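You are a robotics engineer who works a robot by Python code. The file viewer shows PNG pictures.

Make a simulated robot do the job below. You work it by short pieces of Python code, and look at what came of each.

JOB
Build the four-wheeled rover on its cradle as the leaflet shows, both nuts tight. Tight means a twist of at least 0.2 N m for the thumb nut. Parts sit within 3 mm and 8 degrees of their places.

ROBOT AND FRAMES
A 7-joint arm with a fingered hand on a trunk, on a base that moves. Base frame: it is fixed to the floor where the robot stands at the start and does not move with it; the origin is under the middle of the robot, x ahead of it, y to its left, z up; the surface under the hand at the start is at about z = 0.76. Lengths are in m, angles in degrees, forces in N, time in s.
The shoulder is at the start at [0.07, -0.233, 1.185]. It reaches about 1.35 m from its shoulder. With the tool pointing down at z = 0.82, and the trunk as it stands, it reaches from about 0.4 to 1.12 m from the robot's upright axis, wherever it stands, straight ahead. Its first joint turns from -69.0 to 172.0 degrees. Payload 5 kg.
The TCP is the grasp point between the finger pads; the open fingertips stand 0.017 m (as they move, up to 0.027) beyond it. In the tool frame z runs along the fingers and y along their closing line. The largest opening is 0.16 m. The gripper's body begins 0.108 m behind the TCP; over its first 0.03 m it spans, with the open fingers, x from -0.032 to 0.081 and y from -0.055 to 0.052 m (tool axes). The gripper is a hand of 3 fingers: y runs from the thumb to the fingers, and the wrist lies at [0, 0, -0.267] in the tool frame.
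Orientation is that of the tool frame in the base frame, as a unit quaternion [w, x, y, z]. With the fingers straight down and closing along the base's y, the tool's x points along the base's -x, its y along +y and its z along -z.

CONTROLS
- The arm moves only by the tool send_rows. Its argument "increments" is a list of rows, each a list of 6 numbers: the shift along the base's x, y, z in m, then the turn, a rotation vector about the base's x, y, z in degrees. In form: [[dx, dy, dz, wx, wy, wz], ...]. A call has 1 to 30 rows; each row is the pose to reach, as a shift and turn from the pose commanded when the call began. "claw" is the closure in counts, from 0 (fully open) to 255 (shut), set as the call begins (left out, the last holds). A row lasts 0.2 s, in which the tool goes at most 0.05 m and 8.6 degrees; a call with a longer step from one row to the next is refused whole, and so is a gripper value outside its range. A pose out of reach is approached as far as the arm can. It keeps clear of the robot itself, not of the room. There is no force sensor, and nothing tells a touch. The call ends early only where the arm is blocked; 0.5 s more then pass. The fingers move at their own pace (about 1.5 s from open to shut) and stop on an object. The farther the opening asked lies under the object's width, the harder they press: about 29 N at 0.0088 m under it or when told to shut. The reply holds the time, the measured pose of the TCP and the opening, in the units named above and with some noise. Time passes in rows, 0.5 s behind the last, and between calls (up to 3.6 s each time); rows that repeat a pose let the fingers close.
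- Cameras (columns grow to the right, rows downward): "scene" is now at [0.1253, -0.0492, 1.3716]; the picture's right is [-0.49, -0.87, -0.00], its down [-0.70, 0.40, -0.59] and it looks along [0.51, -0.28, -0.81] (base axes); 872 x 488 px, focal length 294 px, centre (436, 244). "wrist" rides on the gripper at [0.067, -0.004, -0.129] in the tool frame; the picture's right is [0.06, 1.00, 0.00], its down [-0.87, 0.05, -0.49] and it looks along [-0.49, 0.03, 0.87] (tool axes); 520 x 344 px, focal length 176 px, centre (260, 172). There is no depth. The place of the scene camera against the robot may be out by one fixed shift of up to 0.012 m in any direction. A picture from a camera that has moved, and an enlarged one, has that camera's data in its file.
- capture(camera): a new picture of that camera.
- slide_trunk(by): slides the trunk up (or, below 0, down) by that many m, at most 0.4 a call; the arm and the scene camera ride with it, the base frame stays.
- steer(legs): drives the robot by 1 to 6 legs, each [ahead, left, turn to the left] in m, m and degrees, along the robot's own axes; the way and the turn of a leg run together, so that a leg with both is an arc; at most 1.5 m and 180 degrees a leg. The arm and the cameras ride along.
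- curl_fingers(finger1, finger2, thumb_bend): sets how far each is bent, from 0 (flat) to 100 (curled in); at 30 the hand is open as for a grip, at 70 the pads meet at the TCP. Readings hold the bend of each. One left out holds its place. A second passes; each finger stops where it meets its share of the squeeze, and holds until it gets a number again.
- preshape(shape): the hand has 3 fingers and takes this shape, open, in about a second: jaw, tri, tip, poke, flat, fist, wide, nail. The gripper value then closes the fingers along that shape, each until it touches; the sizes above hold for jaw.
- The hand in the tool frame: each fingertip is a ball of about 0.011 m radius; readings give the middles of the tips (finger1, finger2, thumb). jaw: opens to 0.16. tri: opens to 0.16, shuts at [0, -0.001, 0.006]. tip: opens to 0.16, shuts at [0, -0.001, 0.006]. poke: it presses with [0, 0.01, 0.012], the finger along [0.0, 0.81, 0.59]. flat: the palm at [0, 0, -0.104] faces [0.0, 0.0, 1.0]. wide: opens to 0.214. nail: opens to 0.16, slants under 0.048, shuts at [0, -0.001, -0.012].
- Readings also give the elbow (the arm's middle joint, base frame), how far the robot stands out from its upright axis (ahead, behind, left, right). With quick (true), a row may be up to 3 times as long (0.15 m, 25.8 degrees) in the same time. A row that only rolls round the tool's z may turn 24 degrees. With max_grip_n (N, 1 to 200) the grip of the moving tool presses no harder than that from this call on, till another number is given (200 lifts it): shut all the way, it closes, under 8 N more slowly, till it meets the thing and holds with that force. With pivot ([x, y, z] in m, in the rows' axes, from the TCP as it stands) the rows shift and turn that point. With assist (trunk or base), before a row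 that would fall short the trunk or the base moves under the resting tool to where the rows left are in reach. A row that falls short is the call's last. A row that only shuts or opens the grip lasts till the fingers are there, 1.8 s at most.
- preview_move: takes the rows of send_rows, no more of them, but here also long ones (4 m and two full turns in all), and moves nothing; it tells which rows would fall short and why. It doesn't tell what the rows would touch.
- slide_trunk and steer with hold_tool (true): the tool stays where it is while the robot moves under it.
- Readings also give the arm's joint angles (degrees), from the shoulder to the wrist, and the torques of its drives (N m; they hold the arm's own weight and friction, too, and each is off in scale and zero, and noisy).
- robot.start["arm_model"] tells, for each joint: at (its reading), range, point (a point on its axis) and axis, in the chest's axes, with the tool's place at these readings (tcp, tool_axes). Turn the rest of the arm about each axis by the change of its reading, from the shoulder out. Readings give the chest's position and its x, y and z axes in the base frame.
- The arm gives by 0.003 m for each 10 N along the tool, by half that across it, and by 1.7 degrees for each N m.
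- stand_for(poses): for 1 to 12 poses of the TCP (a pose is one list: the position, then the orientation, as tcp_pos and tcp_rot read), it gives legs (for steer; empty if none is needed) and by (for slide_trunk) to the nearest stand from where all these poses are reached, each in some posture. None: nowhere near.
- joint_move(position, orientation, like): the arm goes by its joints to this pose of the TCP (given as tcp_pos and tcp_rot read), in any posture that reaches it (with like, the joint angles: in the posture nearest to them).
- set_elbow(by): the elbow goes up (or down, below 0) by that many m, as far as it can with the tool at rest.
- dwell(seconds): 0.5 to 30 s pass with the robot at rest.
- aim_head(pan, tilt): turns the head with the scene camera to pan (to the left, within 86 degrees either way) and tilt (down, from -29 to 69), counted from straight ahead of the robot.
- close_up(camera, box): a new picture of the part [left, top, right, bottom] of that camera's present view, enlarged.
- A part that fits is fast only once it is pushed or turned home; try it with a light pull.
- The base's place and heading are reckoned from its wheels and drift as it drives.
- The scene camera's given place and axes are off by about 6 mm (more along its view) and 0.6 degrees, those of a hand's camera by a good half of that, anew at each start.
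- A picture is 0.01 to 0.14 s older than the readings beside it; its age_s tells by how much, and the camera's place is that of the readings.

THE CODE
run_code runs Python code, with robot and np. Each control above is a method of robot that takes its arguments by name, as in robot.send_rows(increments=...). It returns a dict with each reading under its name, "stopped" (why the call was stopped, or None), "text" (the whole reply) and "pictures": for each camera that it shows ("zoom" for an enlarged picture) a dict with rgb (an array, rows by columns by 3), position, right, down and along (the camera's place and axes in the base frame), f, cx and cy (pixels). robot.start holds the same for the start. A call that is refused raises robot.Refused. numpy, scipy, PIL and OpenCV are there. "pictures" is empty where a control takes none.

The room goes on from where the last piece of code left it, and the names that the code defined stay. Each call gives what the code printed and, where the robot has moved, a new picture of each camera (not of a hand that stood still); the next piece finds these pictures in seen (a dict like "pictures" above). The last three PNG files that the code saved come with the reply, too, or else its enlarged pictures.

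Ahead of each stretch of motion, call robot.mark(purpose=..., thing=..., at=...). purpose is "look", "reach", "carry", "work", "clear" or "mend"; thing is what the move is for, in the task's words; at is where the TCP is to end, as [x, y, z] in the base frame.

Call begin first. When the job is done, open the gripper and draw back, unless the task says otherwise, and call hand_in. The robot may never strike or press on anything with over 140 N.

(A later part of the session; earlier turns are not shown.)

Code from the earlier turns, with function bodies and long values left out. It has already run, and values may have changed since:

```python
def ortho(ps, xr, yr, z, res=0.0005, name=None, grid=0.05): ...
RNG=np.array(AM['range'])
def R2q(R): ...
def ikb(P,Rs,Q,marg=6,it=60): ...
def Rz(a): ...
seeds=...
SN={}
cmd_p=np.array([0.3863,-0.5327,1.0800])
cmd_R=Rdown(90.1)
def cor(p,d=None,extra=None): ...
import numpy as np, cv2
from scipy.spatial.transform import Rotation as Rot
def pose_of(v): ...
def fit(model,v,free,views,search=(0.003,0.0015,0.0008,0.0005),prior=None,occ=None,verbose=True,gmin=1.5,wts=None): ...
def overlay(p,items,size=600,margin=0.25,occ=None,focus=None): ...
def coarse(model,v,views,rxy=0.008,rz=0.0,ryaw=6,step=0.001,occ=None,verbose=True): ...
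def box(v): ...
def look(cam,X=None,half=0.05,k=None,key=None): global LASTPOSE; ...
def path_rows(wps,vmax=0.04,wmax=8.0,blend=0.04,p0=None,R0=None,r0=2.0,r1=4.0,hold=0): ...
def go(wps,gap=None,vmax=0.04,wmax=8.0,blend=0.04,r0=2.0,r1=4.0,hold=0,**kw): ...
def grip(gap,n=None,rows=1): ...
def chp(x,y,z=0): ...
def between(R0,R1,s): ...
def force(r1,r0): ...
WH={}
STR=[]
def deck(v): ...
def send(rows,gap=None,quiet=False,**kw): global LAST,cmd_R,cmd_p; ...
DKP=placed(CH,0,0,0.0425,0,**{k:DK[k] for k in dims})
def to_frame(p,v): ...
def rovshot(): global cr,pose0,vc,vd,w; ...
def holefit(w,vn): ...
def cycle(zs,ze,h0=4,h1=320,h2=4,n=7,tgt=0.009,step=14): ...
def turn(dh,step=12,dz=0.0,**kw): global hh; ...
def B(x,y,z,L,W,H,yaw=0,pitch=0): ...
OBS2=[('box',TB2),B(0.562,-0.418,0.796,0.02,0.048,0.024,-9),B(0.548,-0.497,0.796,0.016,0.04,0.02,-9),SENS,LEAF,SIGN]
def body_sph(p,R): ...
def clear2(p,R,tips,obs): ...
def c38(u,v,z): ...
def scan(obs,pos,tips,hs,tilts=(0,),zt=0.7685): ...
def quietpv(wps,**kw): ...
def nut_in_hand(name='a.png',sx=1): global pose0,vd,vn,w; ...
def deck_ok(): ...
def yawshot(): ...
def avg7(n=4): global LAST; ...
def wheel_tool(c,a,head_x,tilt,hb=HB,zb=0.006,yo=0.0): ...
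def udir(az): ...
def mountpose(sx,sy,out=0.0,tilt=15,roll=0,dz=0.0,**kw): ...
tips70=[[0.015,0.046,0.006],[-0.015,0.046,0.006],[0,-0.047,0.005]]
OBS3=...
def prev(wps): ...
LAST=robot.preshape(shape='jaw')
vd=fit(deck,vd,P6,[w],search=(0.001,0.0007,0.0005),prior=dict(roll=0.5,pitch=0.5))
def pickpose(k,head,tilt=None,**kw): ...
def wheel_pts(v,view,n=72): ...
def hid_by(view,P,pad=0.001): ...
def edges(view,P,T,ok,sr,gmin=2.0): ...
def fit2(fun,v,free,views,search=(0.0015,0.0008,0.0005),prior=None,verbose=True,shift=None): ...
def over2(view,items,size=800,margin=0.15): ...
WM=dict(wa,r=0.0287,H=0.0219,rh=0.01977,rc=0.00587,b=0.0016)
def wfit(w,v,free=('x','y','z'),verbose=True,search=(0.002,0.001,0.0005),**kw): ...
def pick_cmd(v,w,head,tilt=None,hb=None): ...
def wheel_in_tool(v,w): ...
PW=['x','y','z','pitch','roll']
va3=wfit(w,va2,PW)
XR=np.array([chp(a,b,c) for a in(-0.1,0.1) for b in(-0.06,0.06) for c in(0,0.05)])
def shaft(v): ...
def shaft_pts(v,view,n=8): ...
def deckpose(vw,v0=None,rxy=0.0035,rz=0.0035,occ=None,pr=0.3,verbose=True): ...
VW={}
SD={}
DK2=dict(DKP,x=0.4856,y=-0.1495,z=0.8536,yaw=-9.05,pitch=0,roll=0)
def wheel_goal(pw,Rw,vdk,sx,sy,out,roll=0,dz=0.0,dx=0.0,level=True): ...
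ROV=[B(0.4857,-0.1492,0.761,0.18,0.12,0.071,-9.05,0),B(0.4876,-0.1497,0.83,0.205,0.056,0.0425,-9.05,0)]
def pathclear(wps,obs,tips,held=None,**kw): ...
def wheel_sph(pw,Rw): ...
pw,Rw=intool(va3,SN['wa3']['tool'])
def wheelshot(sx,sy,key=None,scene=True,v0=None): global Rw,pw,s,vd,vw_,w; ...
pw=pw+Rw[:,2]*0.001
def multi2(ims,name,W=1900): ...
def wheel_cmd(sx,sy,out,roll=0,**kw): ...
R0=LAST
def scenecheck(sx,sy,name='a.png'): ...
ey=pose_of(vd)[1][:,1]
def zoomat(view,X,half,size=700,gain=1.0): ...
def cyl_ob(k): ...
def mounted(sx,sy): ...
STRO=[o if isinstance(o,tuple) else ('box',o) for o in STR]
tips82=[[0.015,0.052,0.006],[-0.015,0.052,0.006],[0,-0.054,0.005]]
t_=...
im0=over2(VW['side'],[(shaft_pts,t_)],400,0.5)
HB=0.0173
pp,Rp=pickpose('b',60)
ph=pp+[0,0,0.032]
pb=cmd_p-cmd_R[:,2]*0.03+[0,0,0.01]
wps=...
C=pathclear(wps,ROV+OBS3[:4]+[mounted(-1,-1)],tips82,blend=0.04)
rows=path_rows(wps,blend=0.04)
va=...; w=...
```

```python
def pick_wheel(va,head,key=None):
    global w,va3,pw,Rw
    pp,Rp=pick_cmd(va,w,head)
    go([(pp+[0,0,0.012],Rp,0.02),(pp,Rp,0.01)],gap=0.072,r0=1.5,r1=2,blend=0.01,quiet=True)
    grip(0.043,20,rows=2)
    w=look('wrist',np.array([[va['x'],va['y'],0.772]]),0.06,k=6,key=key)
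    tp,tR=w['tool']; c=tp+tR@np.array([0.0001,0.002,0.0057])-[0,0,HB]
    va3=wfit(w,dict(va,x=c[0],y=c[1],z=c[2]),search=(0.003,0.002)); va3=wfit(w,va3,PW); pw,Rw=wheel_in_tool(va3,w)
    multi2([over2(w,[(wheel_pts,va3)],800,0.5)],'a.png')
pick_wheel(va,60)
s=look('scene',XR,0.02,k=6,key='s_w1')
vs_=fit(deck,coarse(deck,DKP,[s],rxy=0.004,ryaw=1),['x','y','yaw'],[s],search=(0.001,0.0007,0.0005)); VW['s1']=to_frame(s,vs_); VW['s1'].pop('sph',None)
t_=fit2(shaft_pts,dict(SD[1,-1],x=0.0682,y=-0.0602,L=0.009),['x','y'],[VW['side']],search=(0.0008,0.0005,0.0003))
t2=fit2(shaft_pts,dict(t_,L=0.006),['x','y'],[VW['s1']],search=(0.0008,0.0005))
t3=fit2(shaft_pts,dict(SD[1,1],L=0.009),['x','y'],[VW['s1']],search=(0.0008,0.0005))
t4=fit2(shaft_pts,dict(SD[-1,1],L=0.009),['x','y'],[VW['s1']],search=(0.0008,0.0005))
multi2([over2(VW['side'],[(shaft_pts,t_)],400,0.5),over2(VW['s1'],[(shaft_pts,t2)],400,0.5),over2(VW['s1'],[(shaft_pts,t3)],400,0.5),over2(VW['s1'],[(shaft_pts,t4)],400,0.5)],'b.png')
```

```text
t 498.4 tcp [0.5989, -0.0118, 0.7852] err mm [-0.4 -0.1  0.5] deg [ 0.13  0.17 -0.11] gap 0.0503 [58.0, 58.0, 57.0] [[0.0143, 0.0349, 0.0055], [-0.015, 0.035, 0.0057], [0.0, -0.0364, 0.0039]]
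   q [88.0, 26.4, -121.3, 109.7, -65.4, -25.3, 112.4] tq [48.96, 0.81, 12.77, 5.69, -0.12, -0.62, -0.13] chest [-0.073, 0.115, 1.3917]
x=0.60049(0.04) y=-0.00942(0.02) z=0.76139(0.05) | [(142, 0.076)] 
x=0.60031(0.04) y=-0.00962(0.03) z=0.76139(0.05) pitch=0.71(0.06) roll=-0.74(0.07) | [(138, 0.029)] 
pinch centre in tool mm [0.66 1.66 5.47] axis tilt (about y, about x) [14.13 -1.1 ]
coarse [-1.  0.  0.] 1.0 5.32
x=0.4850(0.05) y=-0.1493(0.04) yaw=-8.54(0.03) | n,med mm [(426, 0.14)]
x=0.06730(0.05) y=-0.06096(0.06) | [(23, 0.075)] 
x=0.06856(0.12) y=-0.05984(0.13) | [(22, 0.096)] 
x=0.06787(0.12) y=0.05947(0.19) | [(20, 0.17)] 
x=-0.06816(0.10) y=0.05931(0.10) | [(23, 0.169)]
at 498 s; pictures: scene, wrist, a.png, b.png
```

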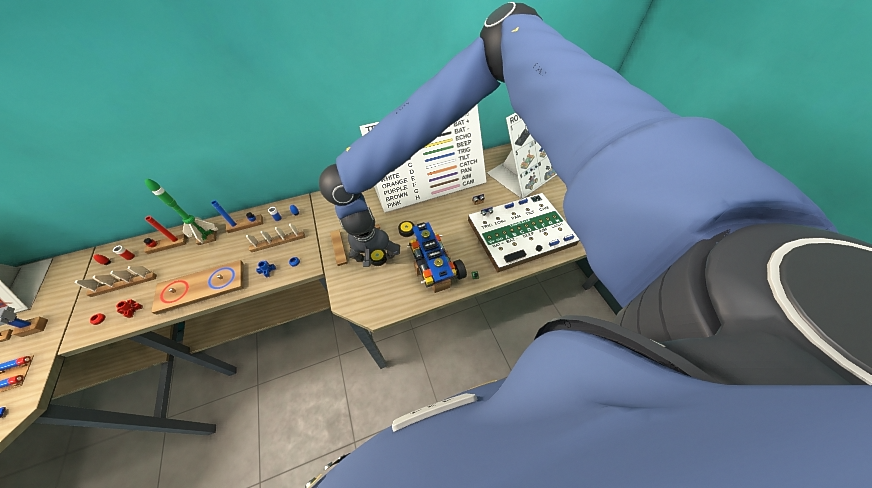

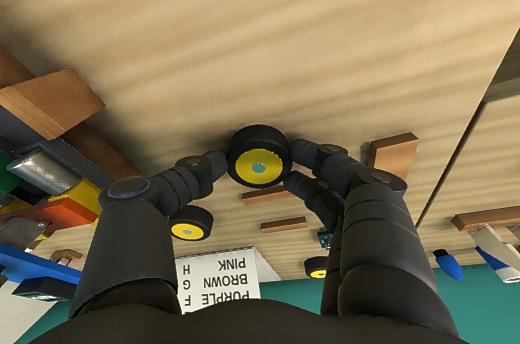

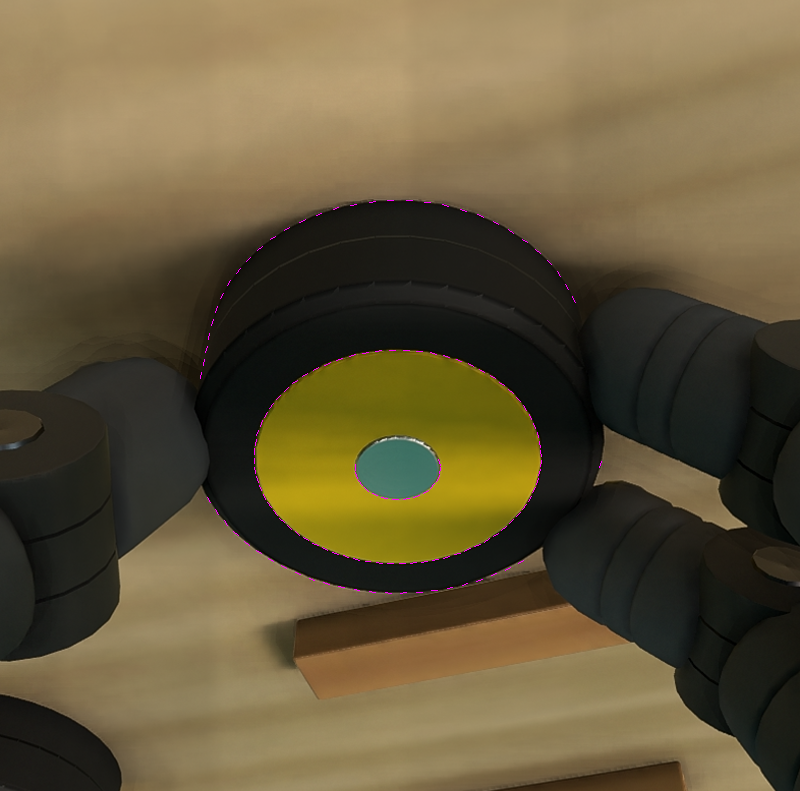

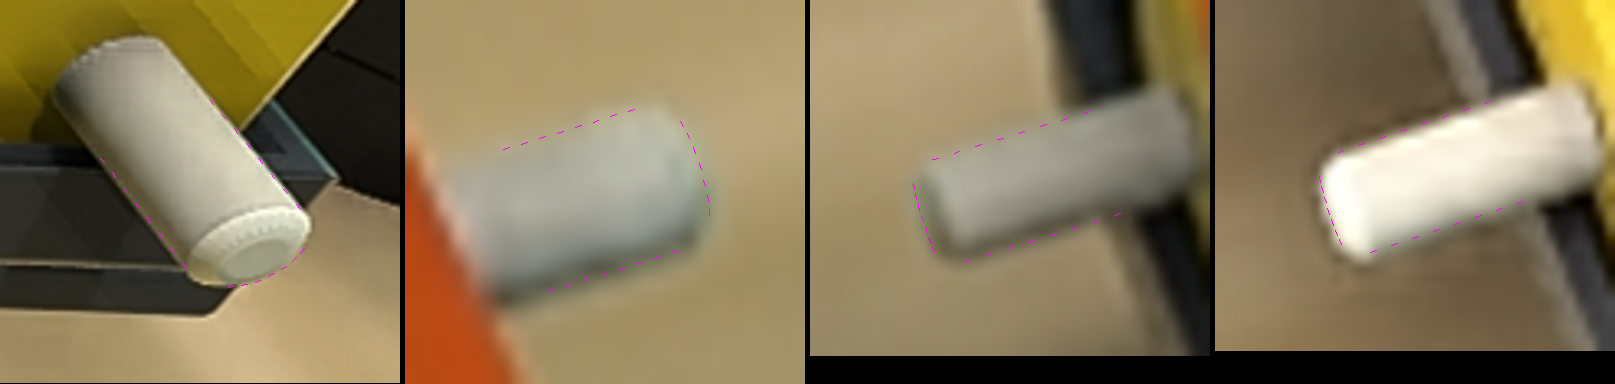

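```python
SD[1,-1].update(x=0.0681,y=-0.0603); SD[1,1].update(x=0.0679,y=0.0595); SD[-1,1].update(x=-0.0683,y=0.0593)
DK2.update(x=0.4852,y=-0.1500,yaw=-8.5)
Rw_=Rot.from_euler('y',1.7,degrees=True).as_matrix()@Rw; pw_=pw+Rw[:,2]*HB-Rw_[:,2]*HB+[0,0,0.0005]
pm,Rm=wheel_goal(pw_,Rw_,DK2,1,-1,0.008,roll=-12,dz=0.008); print(pm)
wps=[(cmd_p+[0,0,0.07],cmd_R),(np.array([0.585,-0.06,0.94]),between(cmd_R,Rm,0.3)),(np.array([0.545,-0.22,0.945]),between(cmd_R,Rm,0.85)),(pm+[-0.002,-0.012,0.06],Rm),(pm,Rm,0.025)]
C=pathclear(wps,ROV+OBS3[:3]+OBS2[3:]+[mounted(-1,-1)],LAST['fingertips'],wheel_sph(pw,Rw),blend=0.05); print(C.min(0),C[-1]); t=quietpv(wps,blend=0.05); print(t)
if C.min()>3 and 'every' in t:
    robot.mark(purpose='carry',thing='wheel',at=pm.tolist())
    r=go(wps,blend=0.05); print(r['elbow']); pw,Rw=pw_,Rw_
    d=wheelshot(1,-1,key='wb_4')
```

```text
[ 0.5371 -0.2503  0.8245]
[  6  35  21  15  45  93 134 158  56] [  6  38  21  15  45  93 134 158  56]
every row is in reach
t 502.7 tcp [0.5369, -0.2501, 0.8226] err mm [-0.2  0.2 -1.9] deg [ 0.19 -0.26 -0.1 ] gap 0.0497 [58.0, 58.0, 58.0] [[0.0143, 0.0349, 0.0055], [-0.015, 0.035, 0.0057], [0.0002, -0.0352, 0.0037]]
   q [57.0, 72.9, -107.1, 93.9, 6.7, 49.4, 126.0] tq [25.55, 22.83, 12.41, 7.76, 2.39, 0.8, -0.19] chest [-0.0752, 0.1115, 1.3947]
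[0.1516, -0.6404, 1.2801]
x=0.00155(0.04) y=0.00099(0.03) z=-0.02351(0.05) pitch=0.72(0.06) roll=-0.50(0.07) | [(141, 0.034)] 
pinch centre in tool mm [0.79 1.75 6.27] axis tilt (about y, about x) [16.2  -1.89]
x=0.4852(0.03) y=-0.1503(0.07) z=0.8511(0.03) yaw=-8.37(0.06) pitch=-0.29(0.02) roll=-0.13(0.09) | n,med mm [(406, 0.09)]
hole face from shaft tip mm: dx -1.55 out 7.31 dz 7.80 | axis lean x 0.61 z -0.46
at 503 s; pictures: scene, wrist, a.png
```

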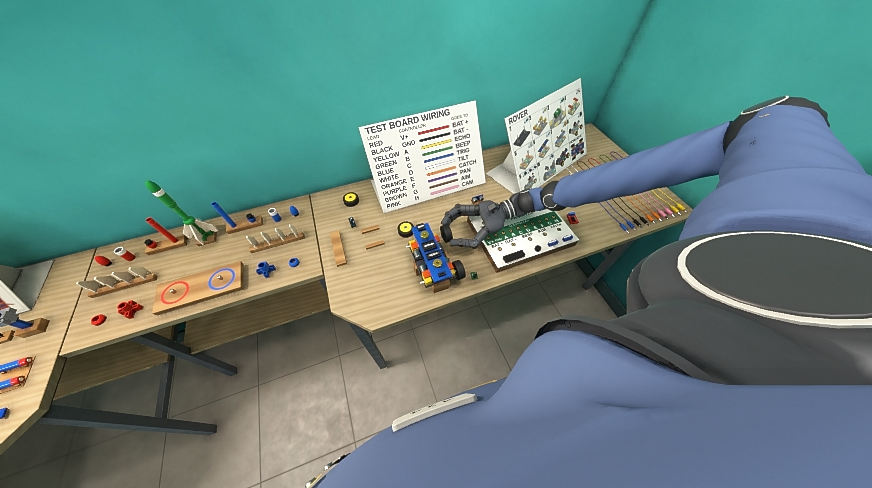

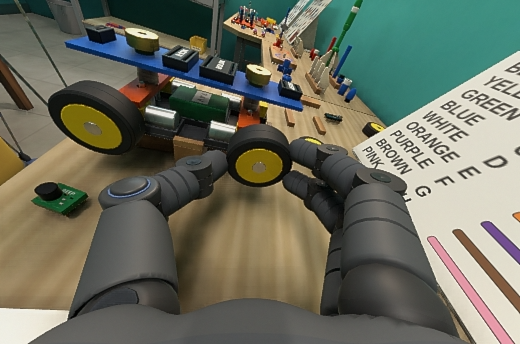

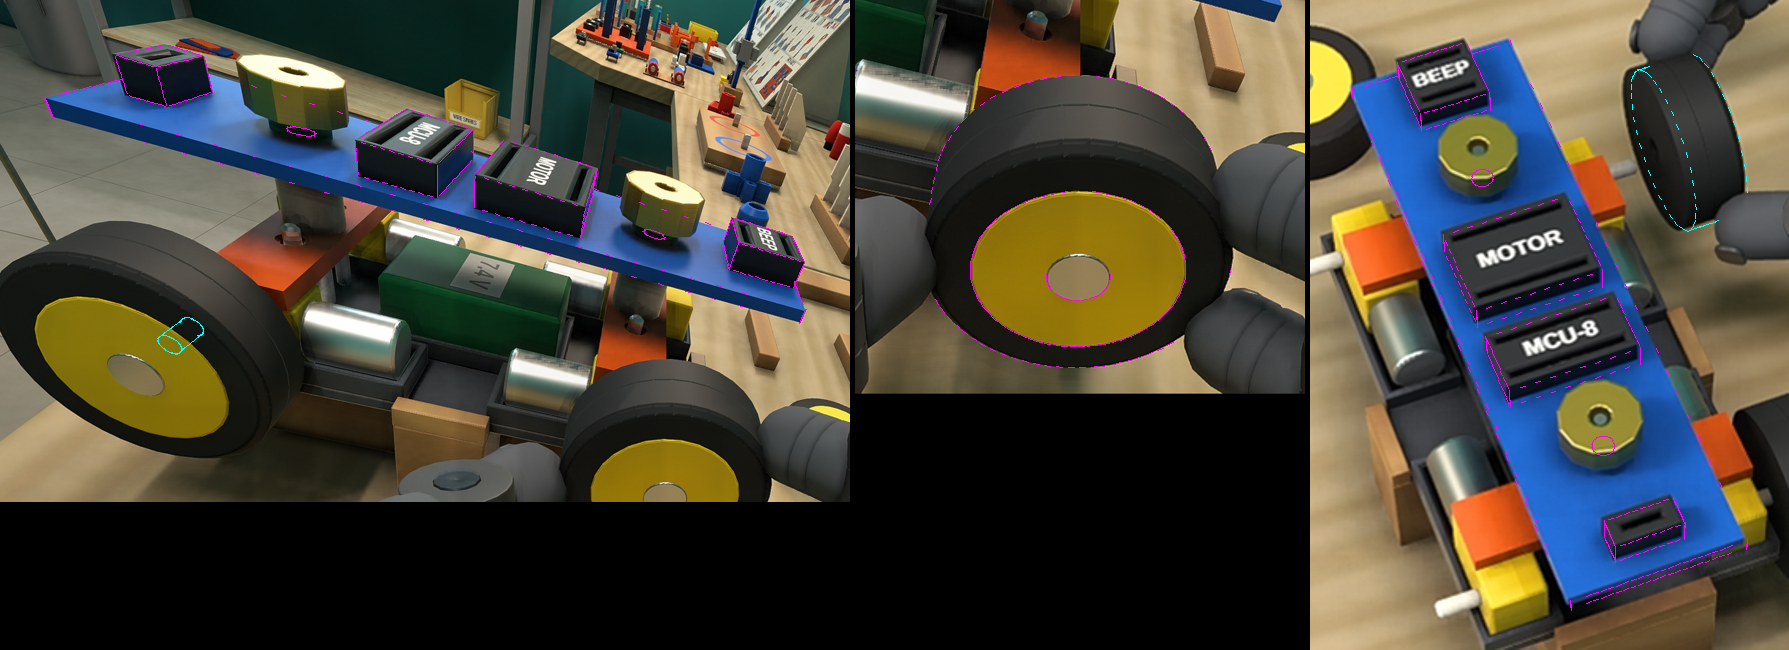

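```python
wb=look('wrist',np.array([[0.39,-0.255,0.768]]),0.03,k=6,key='wb2')
p,R=wheel_cmd(1,-1,0.004,roll=-12); print(p,np.degrees(Rot.from_matrix(R@cmd_R.T).as_rotvec()))
go([(p,R,0.006)],r0=1,r1=1.5,quiet=True)
R0=LAST
d=wheelshot(1,-1,scene=False)
def push_wheel(sx,sy,roll,to=-0.0125):
    p1,_=wheel_cmd(sx,sy,0.001,roll=roll); p2,_=wheel_cmd(sx,sy,to,roll=roll)
    robot.mark(purpose='work',thing='wheel',at=p2.tolist())
    go([(p1,cmd_R,0.003),(p2,cmd_R,0.003)],r0=1,r1=1.5,blend=0.01)
    print('force',force(LAST,R0))
if abs(d[0])<0.0009 and abs(d[2])<0.0009:
    push_wheel(1,-1,-12,-0.0115)
    d=wheelshot(1,-1)
```

```text
[ 0.5389 -0.2472  0.8169] [-0.5087 -0.3069 -0.6161]
x=0.00182(0.04) y=0.00120(0.03) z=-0.02345(0.05) pitch=0.04(0.06) roll=0.01(0.07) | [(141, 0.036)] 
pinch centre in tool mm [0.79 1.75 6.24] axis tilt (about y, about x) [16.23 -1.9 ]
x=0.4857(0.03) y=-0.1503(0.07) z=0.8522(0.03) yaw=-8.37(0.06) pitch=-0.19(0.03) roll=0.05(0.09) | n,med mm [(410, 0.11)]
hole face from shaft tip mm: dx 0.61 out 4.43 dz 0.52 | axis lean x 0.10 z 0.32
t 504.9 tcp [0.5409, -0.2328, 0.8167] err mm [ 0.3 -1.5  0.5] deg [-0.15  0.02  0.15] gap 0.0495 [58.0, 58.0, 58.0] [[0.0143, 0.0349, 0.0055], [-0.015, 0.035, 0.0057], [0.0002, -0.0352, 0.0037]]
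   q [58.3, 71.9, -109.0, 94.8, 7.7, 46.7, 126.3] tq [25.78, 18.16, 11.08, 10.11, 2.23, 1.33, -0.23] chest [-0.0748, 0.1112, 1.3935]
force [ 0.32 -5.08  1.51 -0.15  0.11 -0.14]
x=0.00182(0.05) y=0.00124(0.03) z=-0.02330(0.05) pitch=0.34(0.06) roll=-0.25(0.07) | [(138, 0.034)] 
pinch centre in tool mm [0.73 1.9  6.1 ] axis tilt (about y, about x) [16.4  -2.29]
x=0.4864(0.03) y=-0.1493(0.06) z=0.8536(0.03) yaw=-7.89(0.05) pitch=-0.19(0.02) roll=0.03(0.09) | n,med mm [(408, 0.1)]
hole face from shaft tip mm: dx -0.19 out -7.52 dz -0.20 | axis lean x -0.08 z 0.23
at 505 s; pictures: scene, wrist, a.png
```

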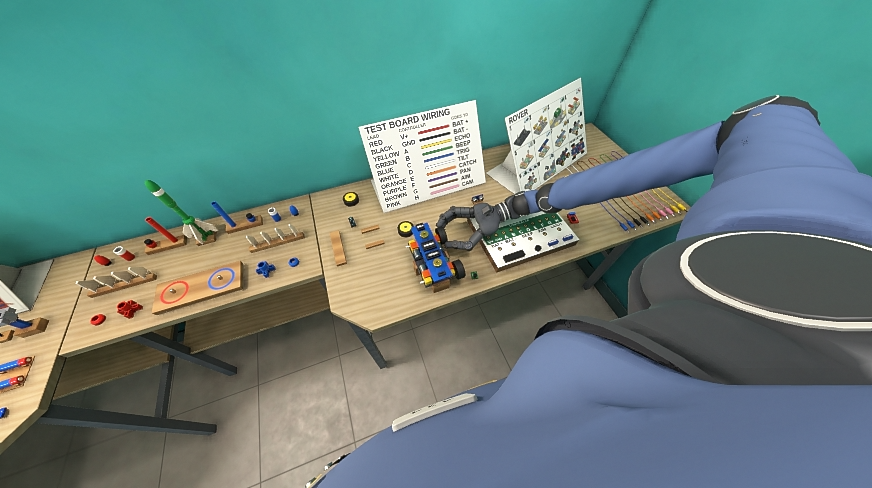

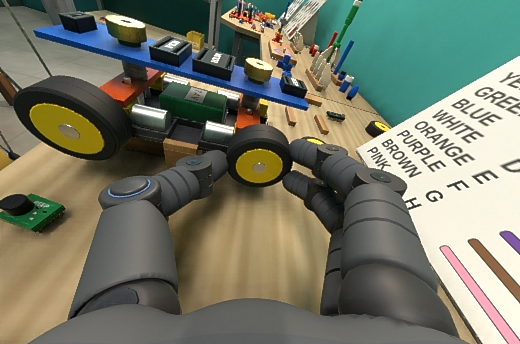

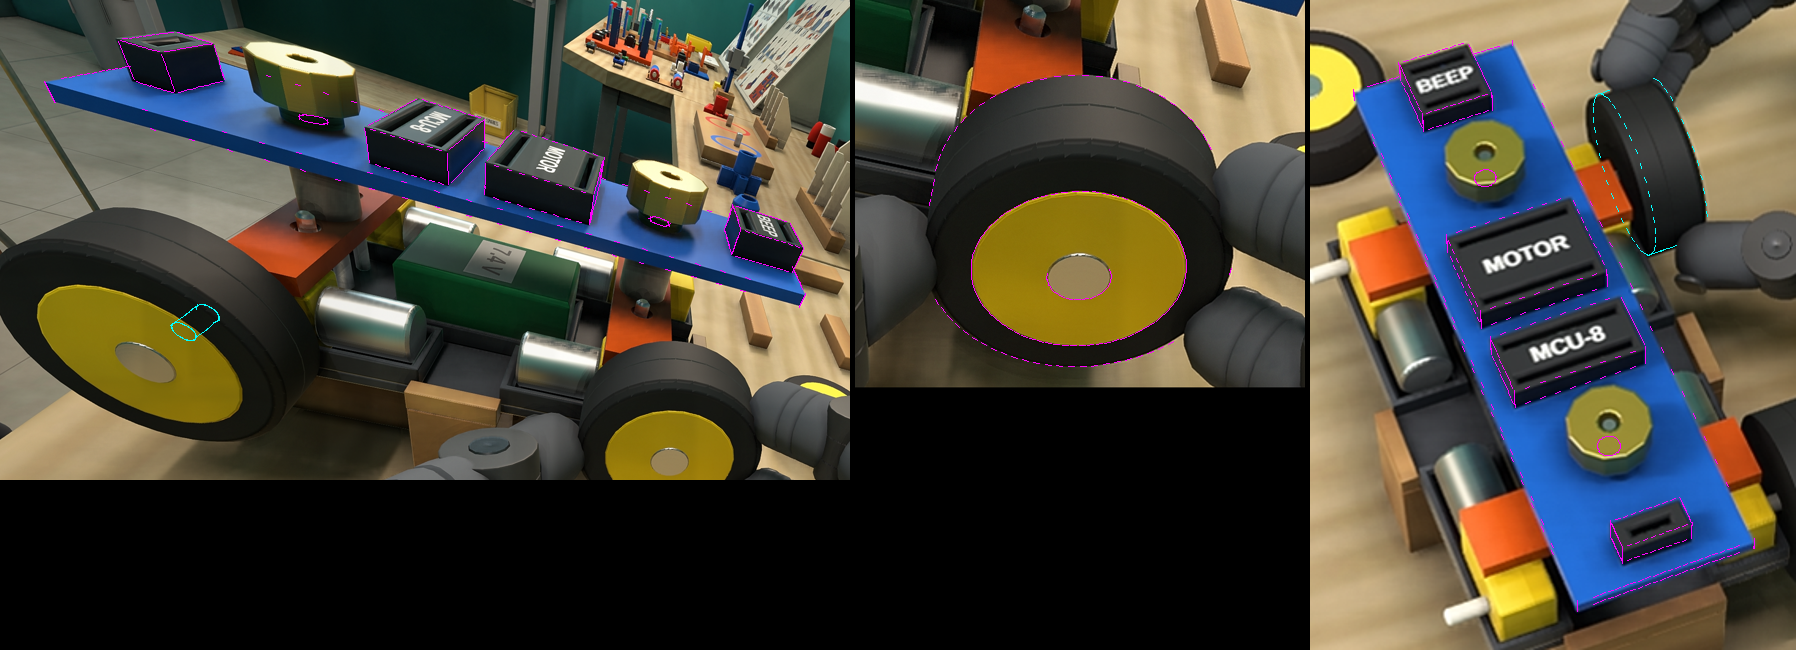

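```python
def home_and_pull(sx,sy,more=0.003,back=0.0095):
    a=-sy*pose_of(vd)[1][:,1]
    go([(cmd_p+a*more,cmd_R,0.002)],r0=1,r1=1,quiet=True); print('press',force(LAST,R0)[:3]); d1=wheelshot(sx,sy,scene=False)
    go([(cmd_p-a*back,cmd_R,0.004)],r0=1,r1=1,quiet=True); print('pull',force(LAST,R0)[:3]); d2=wheelshot(sx,sy)
    return d1,d2
d1,d2=home_and_pull(1,-1)
```

```text
press [  0.72 -10.73   0.28]
x=0.00191(0.05) y=0.00138(0.03) z=-0.02277(0.05) pitch=0.12(0.06) roll=-0.07(0.07) | [(137, 0.036)] 
pinch centre in tool mm [0.63 1.97 5.6 ] axis tilt (about y, about x) [16.47 -2.42]
x=0.4861(0.03) y=-0.1491(0.06) z=0.8528(0.03) yaw=-7.78(0.05) pitch=-0.15(0.02) roll=-0.01(0.09) | n,med mm [(405, 0.09)]
hole face from shaft tip mm: dx -0.12 out -7.73 dz -0.16 | axis lean x -0.03 z 0.22
pull [-0.22  1.52 -1.5 ]
x=0.00219(0.05) y=0.00132(0.03) z=-0.02337(0.05) pitch=-0.59(0.06) roll=0.28(0.07) | [(139, 0.035)] 
pinch centre in tool mm [0.67 1.83 6.21] axis tilt (about y, about x) [16.1  -1.88]
x=0.4850(0.03) y=-0.1512(0.06) z=0.8521(0.03) yaw=-8.56(0.05) pitch=-0.21(0.02) roll=-0.21(0.10) | n,med mm [(411, 0.1)]
hole face from shaft tip mm: dx -0.14 out -7.80 dz -0.26 | axis lean x 0.13 z 0.24
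at 507 s; pictures: scene, wrist, a.png
```

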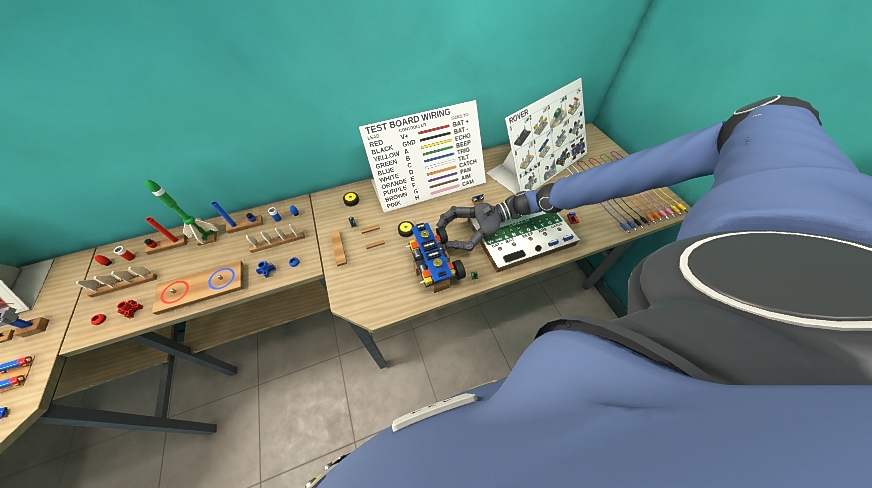

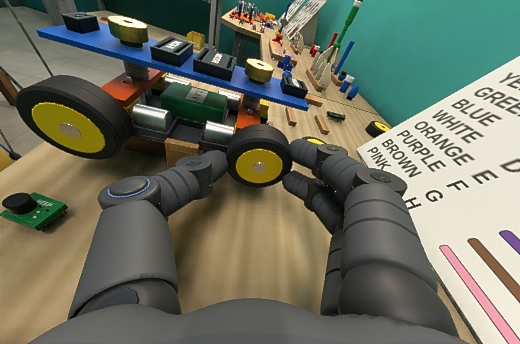

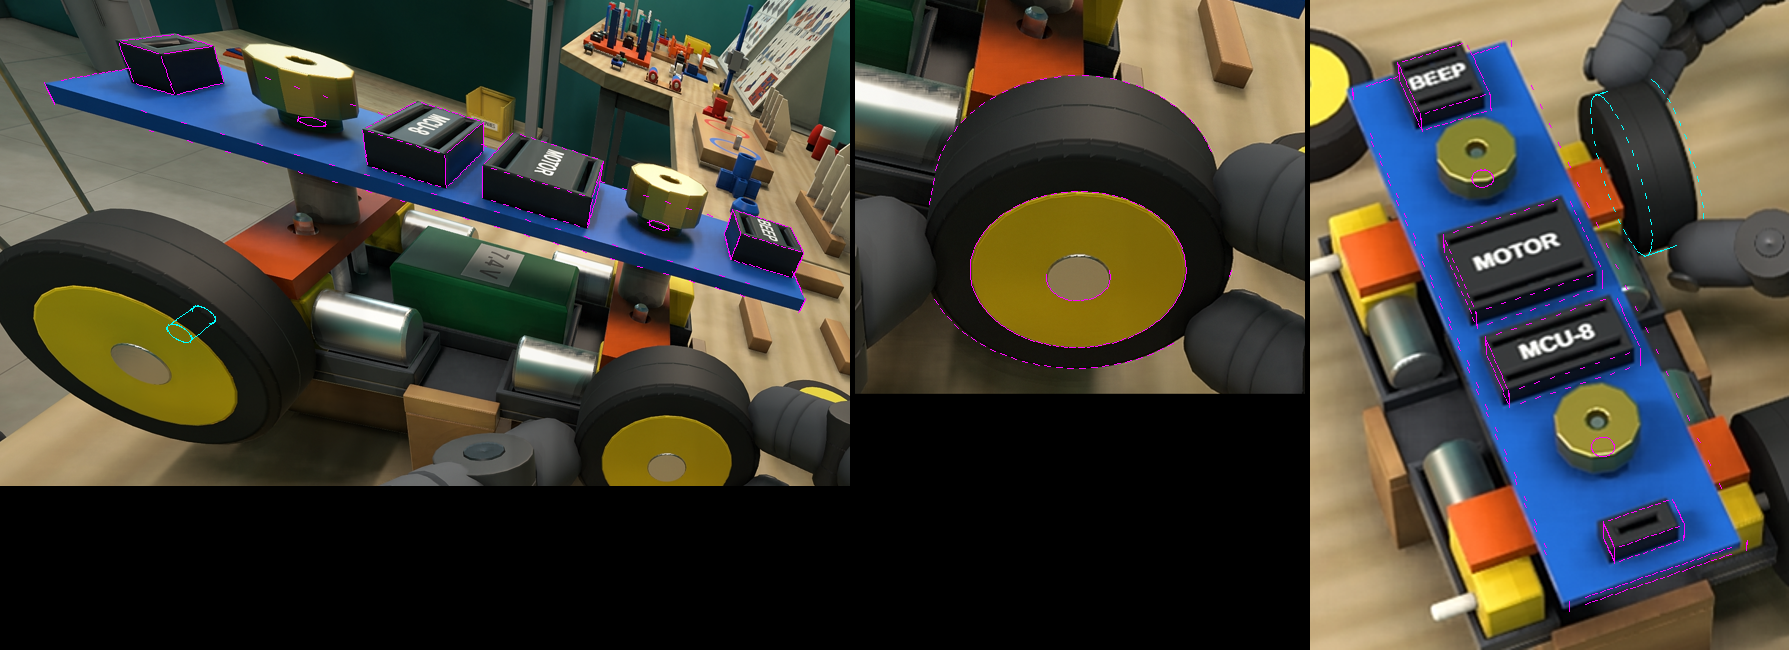

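```python
wb=look('wrist',np.array([[0.39,-0.255,0.768]]),0.03,k=6,key='wb3')
sfull=look('scene',None,k=2,key='s_full2')
ortho([sfull],(-0.3,1.3),(-0.5,1.5),0.761,res=0.002,name='a.png',grid=0.1)
ortho([sfull],(-0.3,1.5),(-0.5,1.7),0.0,res=0.0025,name='b.png',grid=0.1)
print(seeds.shape, RNG)
PL_=[wheel_goal(pw,Rw,DK2,sx,1,o) for sx in(-1,1) for o in (0.008,-0.012)]
r=robot.stand_for(poses=[[*map(float,p),*R2q(R)] for p,R in PL_]); print(r['text'])
print(LAST['text'])
```

```text
(5, 7) [[ -66.  170.]
 [ -23.  147.]
 [-147.  147.]
 [   2.  144.]
 [ -84.   84.]
 [-115.  115.]
 [-172.  172.]]
legs: [[0.225, 0.0, 0.0]]
by: -0.2
clock: 506.8
tcp_pos: [0.5399, -0.2356, 0.8165]
tcp_rot: [-0.315, 0.566, 0.561, 0.516]
finger_gap: 0.0506
shape: jaw
bend: [58.0, 58.0, 57.0]
fingertips: [[0.0143, 0.0352, 0.0059], [-0.015, 0.035, 0.0057], [0.0002, -0.0352, 0.0037]]
joint angles: [57.9, 72.1, -108.7, 94.7, 7.7, 47.0, 126.2]
joint torques: [26.07, 23.29, 12.75, 6.84, 2.88, 1.13, -0.11]
elbow: [0.1597, -0.6361, 1.2743]
joints allow a turn about the tool's z of: [50.0, -310.0]
trunk travel left (down, up): [-0.783, 0.157]
robot x, y, heading: [-0.0789, 0.1205, 0.2]
stands out: [0.69, 0.28, 0.28, 0.848]
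chest position: [-0.073, 0.1108, 1.394]
chest axes: [[1.0, -0.0006, -0.0031], [0.0007, 1.0, 0.0059], [0.0031, -0.0059, 1.0]]
head pan, tilt: [-29.4, 53.9]
at 507 s; pictures: scene, wrist, a.png, b.png
```

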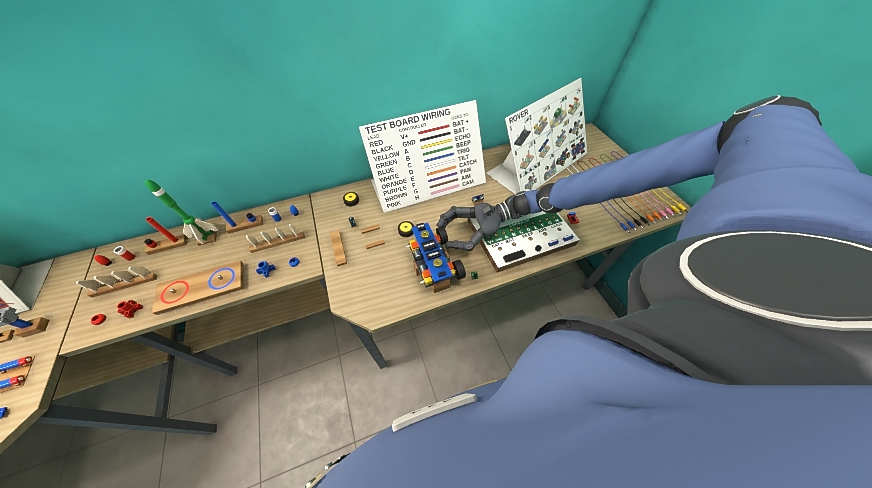

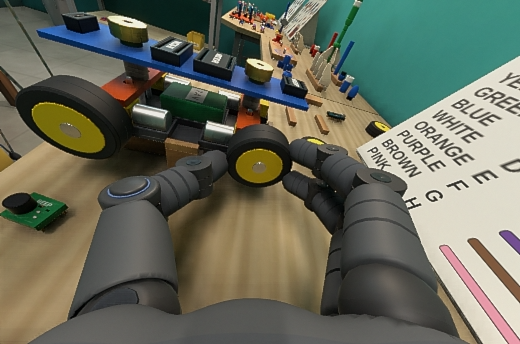

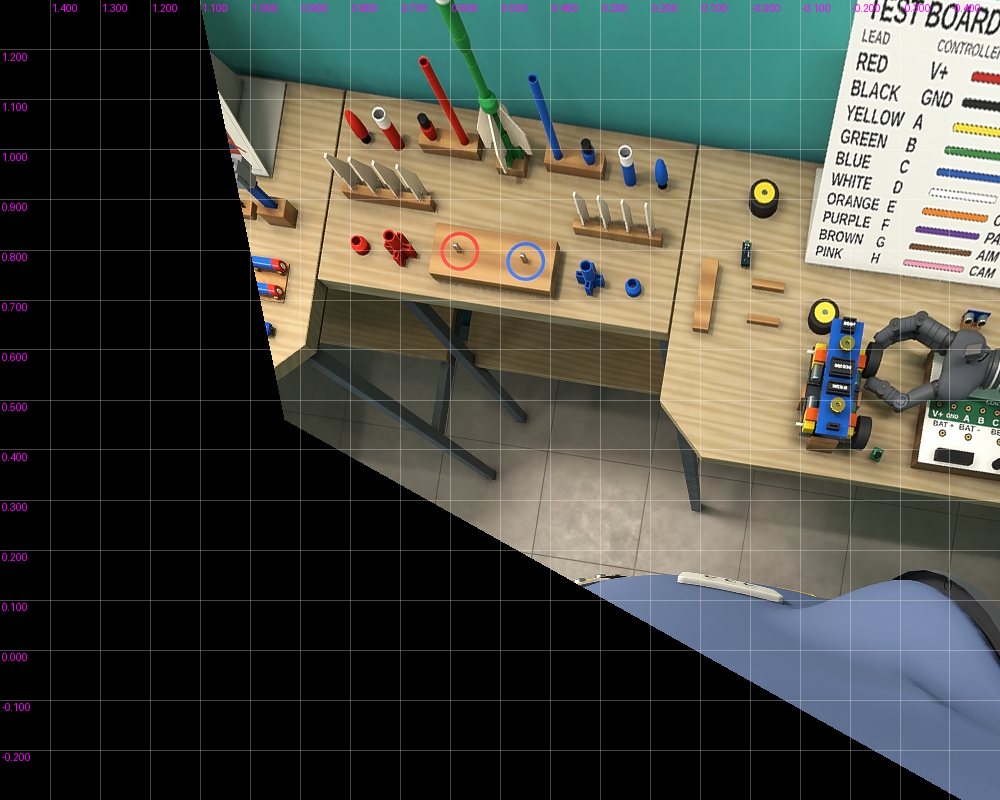

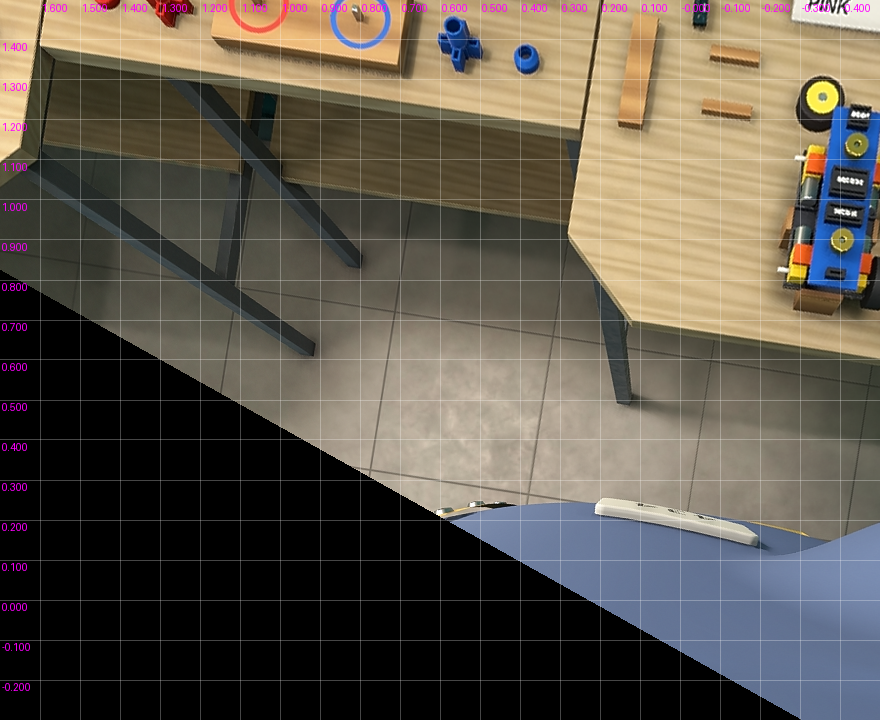

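```python
qB=np.array([88,40,-118,115,-70,-20,110.]); qM=np.array(LAST['joint angles'],float)
SEED=np.array([qB,qM,[100,60,-100,110,0,-60,60],[60,60,-60,100,40,-60,0],[30,60,-30,100,60,-60,0],[110,30,-130,110,-40,-80,100],[0,60,0,100,-60,60,0]])
def margins(stands,p,R,seed=SEED,levels=(4,10,16,22,28)):
    P=[];Rs=[]
    for bx,by,h,cz in stands:
        Rb=Rz(h); P.append(Rb.T@(np.array(p)-np.array([bx,by,cz]))-[0.006,-0.005,0]); Rs.append(Rb.T@R)
    P=np.repeat(np.array(P),len(seed),0); Rs=np.repeat(np.array(Rs),len(seed),0); Q=np.tile(seed,(len(stands),1)); best=np.zeros(len(P)); Qb=Q*np.nan; E=np.zeros((len(P),3))
    for m in levels:
        Q,e,ps=ikb(P,Rs,Q,m,it=40); ok=(e<0.002); best[ok]=m; Qb[ok]=Q[ok]; E[ok]=ps[ok,3]
    return best.reshape(len(stands),-1),Qb.reshape(len(stands),-1,7),E.reshape(len(stands),-1,3)
stands=[(bx,by,h,1.42) for bx in(0.0,0.1,0.2) for by in(0.45,0.55,0.65,0.75) for h in(0,-20,-40,-60)]
Mr=margins(stands,*wheel_goal(pw,Rw,DK2,-1,1,0.008)); Mf=margins(stands,*wheel_goal(pw,Rw,DK2,1,1,0.008))
for i,st in enumerate(stands):
    if min(Mr[0][i].max(),Mf[0][i].max())>=4:
        j=Mr[0][i].argmax(); k=Mf[0][i].argmax(); print(st,Mr[0][i].astype(int),Mf[0][i].astype(int),Mr[1][i,j].round(),Mf[1][i,k].round())
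multi2([zoomat(cor(SN['wb3']),np.array([0.39,-0.255,0.768]),0.025,600)],'a.png')
```

```text
(0.0, 0.55, 0, 1.42) [0 0 0 0 4 0 0] [0 0 0 4 4 0 0] [ -0. -16.  21. 106.  79.  -3.  77.] [ 14. -13.  24.  90.  80.  -1.  78.]
(0.0, 0.65, 0, 1.42) [ 0  0  0  0 10  0  0] [ 0  0  0  0 10  0  0] [  2. -11.  28. 103.  74.  -9.  77.] [16. -8. 30. 87. 74. -5. 78.]
(0.0, 0.65, -20, 1.42) [0 4 0 4 4 0 0] [0 4 0 4 4 0 0] [ 6. -9.  3. 94. 80. -9. 78.] [ 20. -11.   5.  75.  80.  -5.  83.]
(0.0, 0.75, 0, 1.42) [ 0  0  0  0 16  0  0] [ 0  0  4 16 16  4  0] [  5.  -5.  35.  97.  68. -14.  78.] [18. -2. 36. 82. 68. -7. 79.]
(0.0, 0.75, -20, 1.42) [ 0 10  0 10 10  0  0] [ 0 10  4 10 10  4  0] [ 10.  -5.   9.  89.  74. -13.  80.] [24. -6. 11. 69. 74. -8. 85.]
(0.0, 0.75, -40, 1.42) [ 0 10  4 10 10  4 10] [ 0  4 10  4  4 10  4] [ 16. -11.  -9.  77.  74. -10.  82.] [  59.   14. -110.   57.   60. -105.  162.]
(0.0, 0.75, -60, 1.42) [ 0  4 10  4  4 10  4] [16 16 16 16 16 16 16] [  62.    6. -118.   70.   42. -105.  180.] [  60.   -7.  -99.   46.  -21.  -92. -134.]
(0.1, 0.55, 0, 1.42) [0 0 0 0 4 0 0] [0 0 0 0 4 0 0] [-11. -16.  19. 114.  80.  -7.  79.] [  3. -14.  22. 102.  79.  -4.  77.]
(0.1, 0.55, -20, 1.42) [0 4 0 4 4 0 0] [0 4 0 4 4 0 0] [ -8. -15.  -1. 108.  80.  -3.  77.] [  6. -18.   3.  93.  80.  -0.  78.]
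(0.1, 0.65, 0, 1.42) [ 0  0  0  0 10  0  0] [ 0  0  0  0 10  0  0] [ -8. -10.  28. 111.  74. -14.  79.] [ 6. -8. 29. 98. 74. -9. 77.]
(0.1, 0.65, -20, 1.42) [ 0 10  0 10 10  0  0] [ 0  4  0  4 10  0  0] [ -3. -11.   8. 105.  74.  -9.  77.] [ 10. -13.  10.  90.  74.  -5.  78.]
(0.1, 0.65, -40, 1.42) [ 0 10  0 10 10  0 10] [0 4 0 4 4 0 4] [  1. -13. -12.  96.  74.  -7.  77.] [ 15. -15. -15.  76.  80.  -8.  83.]
(0.1, 0.65, -60, 1.42) [0 4 0 4 4 0 4] [0 0 4 0 0 4 0] [  7. -12. -36.  84.  80. -12.  82.] [  62.    2. -118.   72.   35. -111.  187.]
(0.1, 0.75, 0, 1.42) [ 0  0  0  0 16  0  0] [ 0  0  4  4 16  4  0] [ -5.  -4.  35. 105.  68. -19.  81.] [  8.  -2.  35.  93.  68. -13.  79.]
(0.1, 0.75, -20, 1.42) [ 0 16  0 16 16  0  0] [ 0 10  4 10 10  4  0] [  1.  -7.  15. 100.  68. -14.  78.] [ 14.  -4.   9.  83.  74. -13.  81.]
(0.1, 0.75, -40, 1.42) [ 0 10  0 10 10  0 10] [ 0 10  4 10 10  4 10] [  7.  -5. -11.  90.  74. -15.  81.] [ 20. -11.  -9.  71.  74. -10.  85.]
(0.1, 0.75, -60, 1.42) [ 0 10  4 10 10  4 10] [10  4 10  4  4 10  4] [ 14. -11. -31.  77.  74. -15.  84.] [  57.   -1.  -88.   53.  -74. -101.  -87.]
(0.2, 0.55, 0, 1.42) [0 0 0 0 4 0 0] [0 0 0 0 4 0 0] [-22. -15.  17. 120.  80. -10.  83.] [ -7. -14.  20. 111.  80.  -8.  78.]
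(0.2, 0.55, -20, 1.42) [0 0 0 4 4 0 0] [0 4 0 4 4 0 0] [-18. -12.  -1. 116.  79.  -6.  79.] [ -4. -16.   2. 104.  79.  -3.  77.]
(0.2, 0.55, -40, 1.42) [0 4 0 4 4 0 4] [0 4 0 4 4 0 4] [-13. -11. -19. 109.  78.  -4.  77.] [ -1. -17. -17.  94.  79.  -2.  78.]
(0.2, 0.55, -60, 1.42) [ 0 10  0 10 10  0 10] [0 0 0 4 0 0 0] [-10. -13. -34. 101.  74.  -4.  76.] [  2. -19. -37.  84.  80.  -4.  80.]
(0.2, 0.65, 0, 1.42) [ 0  0 10  0 10  0  0] [ 0  0  0  0 10  0  0] [-19. -10.  27. 117.  74. -18.  84.] [ -4.  -9.  28. 107.  74. -14.  79.]
(0.2, 0.65, -20, 1.42) [ 0  0  0  0 10  0  0] [ 0 10  0 10 10  0  0] [-13.  -8.   8. 112.  73. -13.  79.] [  1. -11.   8. 100.  74.  -9.  77.]
(0.2, 0.65, -40, 1.42) [ 0 10  0 10 10  0 10] [0 4 0 4 4 0 4] [ -7.  -7. -12. 105.  74. -11.  77.] [  6.  -9. -17.  90.  80. -11.  80.]
(0.2, 0.65, -60, 1.42) [ 0 10  0 10 10  0 10] [0 4 0 4 4 0 4] [ -1.  -8. -31.  96.  74. -12.  78.] [ 11. -14. -36.  78.  80. -13.  84.]
(0.2, 0.75, 0, 1.42) [ 0  0  0  0 16  0  0] [ 0  0  0  0 16  0  0] [-17.  -4.  34. 111.  68. -24.  87.] [ -2.  -2.  35. 101.  68. -19.  81.]
(0.2, 0.75, -20, 1.42) [ 0  0  0  0 16  0  0] [ 0 16  0 16 16  0  0] [ -8.  -3.  15. 107.  68. -19.  81.] [  5.  -6.  15.  95.  68. -13.  78.]
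(0.2, 0.75, -40, 1.42) [ 0 16  0 16 16  0 16] [ 0 10  4 10 10  4 10] [ -1.  -4.  -5. 100.  68. -16.  79.] [ 11.  -6. -11.  84.  74. -15.  82.]
(0.2, 0.75, -60, 1.42) [ 0 10  4 10 10  4 10] [ 0 10 10 10 10 10 10] [  8.  -2. -31.  89.  74. -20.  83.] [ 18. -13. -31.  71.  74. -16.  87.]
at 507 s; pictures: a.png
```

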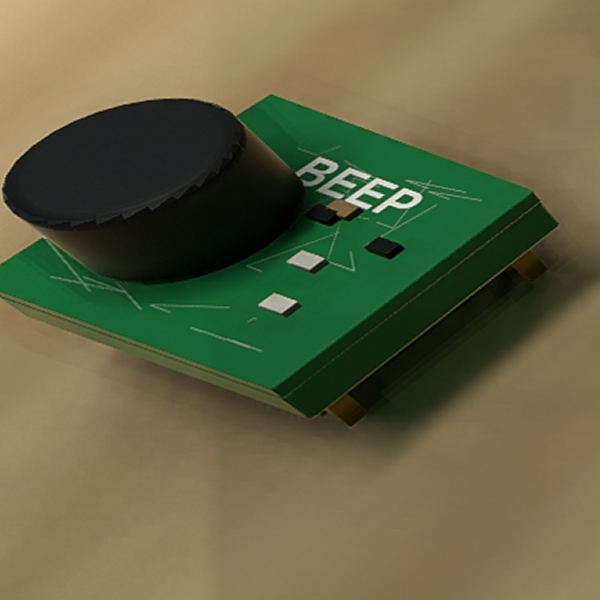

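```python
WALL=B(1.02,-0.015,0.761,0.06,0.6,0.6,-7,0)
SIGN_=OBS2[5]
s_=cor(SN['s_full2'])
MCUo=B(0.78,0.01,0.761,0.045,0.022,0.016,0,0)
obsC=ROV+[mounted(1,-1),mounted(1,1),SIGN_]+STRO[:1]; obsD=[SIGN_,WALL,MCUo]
STL=(0.1,0.72,-25,1.45); ST0=(-0.079,0.12,0,1.39)
qC=np.array([20,10,10,60,0,-80,0.])
def qfor(stand,p,R,seed):
    m,Q,E=margins([stand],p,R,np.array([seed],float)); return int(m[0,0]),Q[0,0].round()
for k,obs in (('c',obsC),('d',obsD)):
    for hd in range(-180,180,30):
        pp,Rp=pickpose(k,hd); print(k,hd,clear2(pp,Rp,tips82,obs),*qfor(ST0,pp,Rp,qB),'|',*qfor(STL,pp,Rp,qC))
multi2([overlay(s_,[(box,SIGN_[1]),(box,WALL[1])],size=1000,margin=0.1)],'a.png')
```

```text
c -180 [-3, -19, 30, 6, 40, 71] 28 [  87.   46. -119.   97.  -48.    4.  -40.] | 10 [  47.   15.    9.   37.   71. -105.   67.]
c -150 [10, -5, 29, 37, 46, 64] 28 [  87.   42. -119.   92.  -54.   11.  -71.] | 10 [  49.   15.    2.   33.   66. -105.   44.]
c -120 [34, 22, 36, 65, 38, 36] 22 [  87.   38. -118.   87.  -62.   13.  260.] | 10 [  48.   16.   -6.   33.   66. -105.   19.]
c -90 [61, 54, 63, 57, 34, 21] 16 [  87.   34. -119.   85.  -68.   11.  231.] | 10 [  37.   17.   -1.   54.   22. -105.   32.]
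c -60 [36, 53, 93, 25, 47, 30] 16 [  90.   30. -124.   87.  -68.    8.  207.] | 10 [  33.   17.   -1.   62.   13. -102.   13.]
c -30 [5, 24, 98, -2, 37, 55] 16 [  91.   28. -126.   91.  -68.    1.  182.] | 16 [ 29.  17.   3.  69.  -2. -98.  -4.]
c 0 [-9, -10, 68, -2, 42, 76] 16 [  91.   30. -125.   96.  -68.   -8.  156.] | 22 [ 25.  15.  10.  74. -18. -93. -21.]
c 30 [-2, -21, 36, 32, 50, 47] 16 [  87.   35. -119.  100.  -68.  -19.  126.] | 28 [ 27.  16.  18.  72. -55. -87. -22.]
c 60 [21, 5, 26, 30, 66, 21] 22 [  86.   40. -118.  105.  -61.  -24.   93.] | 28 [ 28.  12.  29.  71. -56. -87. -60.]
c 90 [31, 2, 54, 23, 92, 21] 28 [  86.   44. -119.  106.  -52.  -23.   58.] | 22 [ 33.   9.  40.  66. -62. -92. -92.]
c 120 [-2, -1, 39, -6, 66, 25] 28 [  86.   48. -119.  105.  -46.  -16.   23.] | 28 [ 68.  51. -93.  61. -56.   8. -44.]
c 150 [-11, -22, 57, -3, 50, 44] 28 [  87.   48. -119.  102.  -45.   -6.  -10.] | 10 [  43.   13.   15.   45.   74. -104.   91.]
d -180 [-4, 4, 24] 28 [  85.   20. -119.   56.  -51.   23.  -46.] | 28 [ 62.   6.  18.  12.  11. -82. 131.]
d -150 [26, 10, 40] 22 [  85.   13. -125.   45.  -56.   35.  -79.] | 0 [nan nan nan nan nan nan nan]
d -120 [41, -14, 68] 16 [  81.    3. -131.   26.  -68.   44.  241.] | 0 [nan nan nan nan nan nan nan]
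d -90 [67, -19, 77] 0 [nan nan nan nan nan nan nan] | 0 [nan nan nan nan nan nan nan]
d -60 [97, 1, 50] 0 [nan nan nan nan nan nan nan] | 28 [ 59.   5. -11.  18.  -6. -85.  41.]
d -30 [107, 4, 29] 10 [  82.   -2. -132.   29.  -74.   26.  156.] | 28 [ 50.   5. -13.  36.  14. -87.  -5.]
d 0 [87, 12, 27] 16 [  86.    4. -129.   46.  -68.   13.  137.] | 28 [ 44.   8. -11.  48. -10. -85. -12.]
d 30 [51, 26, 49] 16 [  84.   11. -116.   56.  -68.   -3.  108.] | 28 [ 41.  10.  -6.  53. -26. -81. -30.]
d 60 [30, 49, 78] 22 [  85.   17. -117.   65.  -60.   -7.   81.] | 28 [ 42.  12.  -2.  51. -43. -75. -46.]
d 90 [38, 77, 58] 28 [  86.   21. -119.   70.  -51.   -4.   52.] | 28 [ 45.  13.  -1.  43. -56. -68. -67.]
d 120 [21, 47, 30] 28 [  86.   23. -119.   69.  -47.    3.   20.] | 28 [  50.   12.    7.   33.  -56.  -71. -104.]
d 150 [-1, 17, 19] 28 [  86.   23. -119.   65.  -46.   12.  -12.] | 22 [ 64.   3.  35.  12.  50. -68. 119.]
at 507 s; pictures: a.png
```

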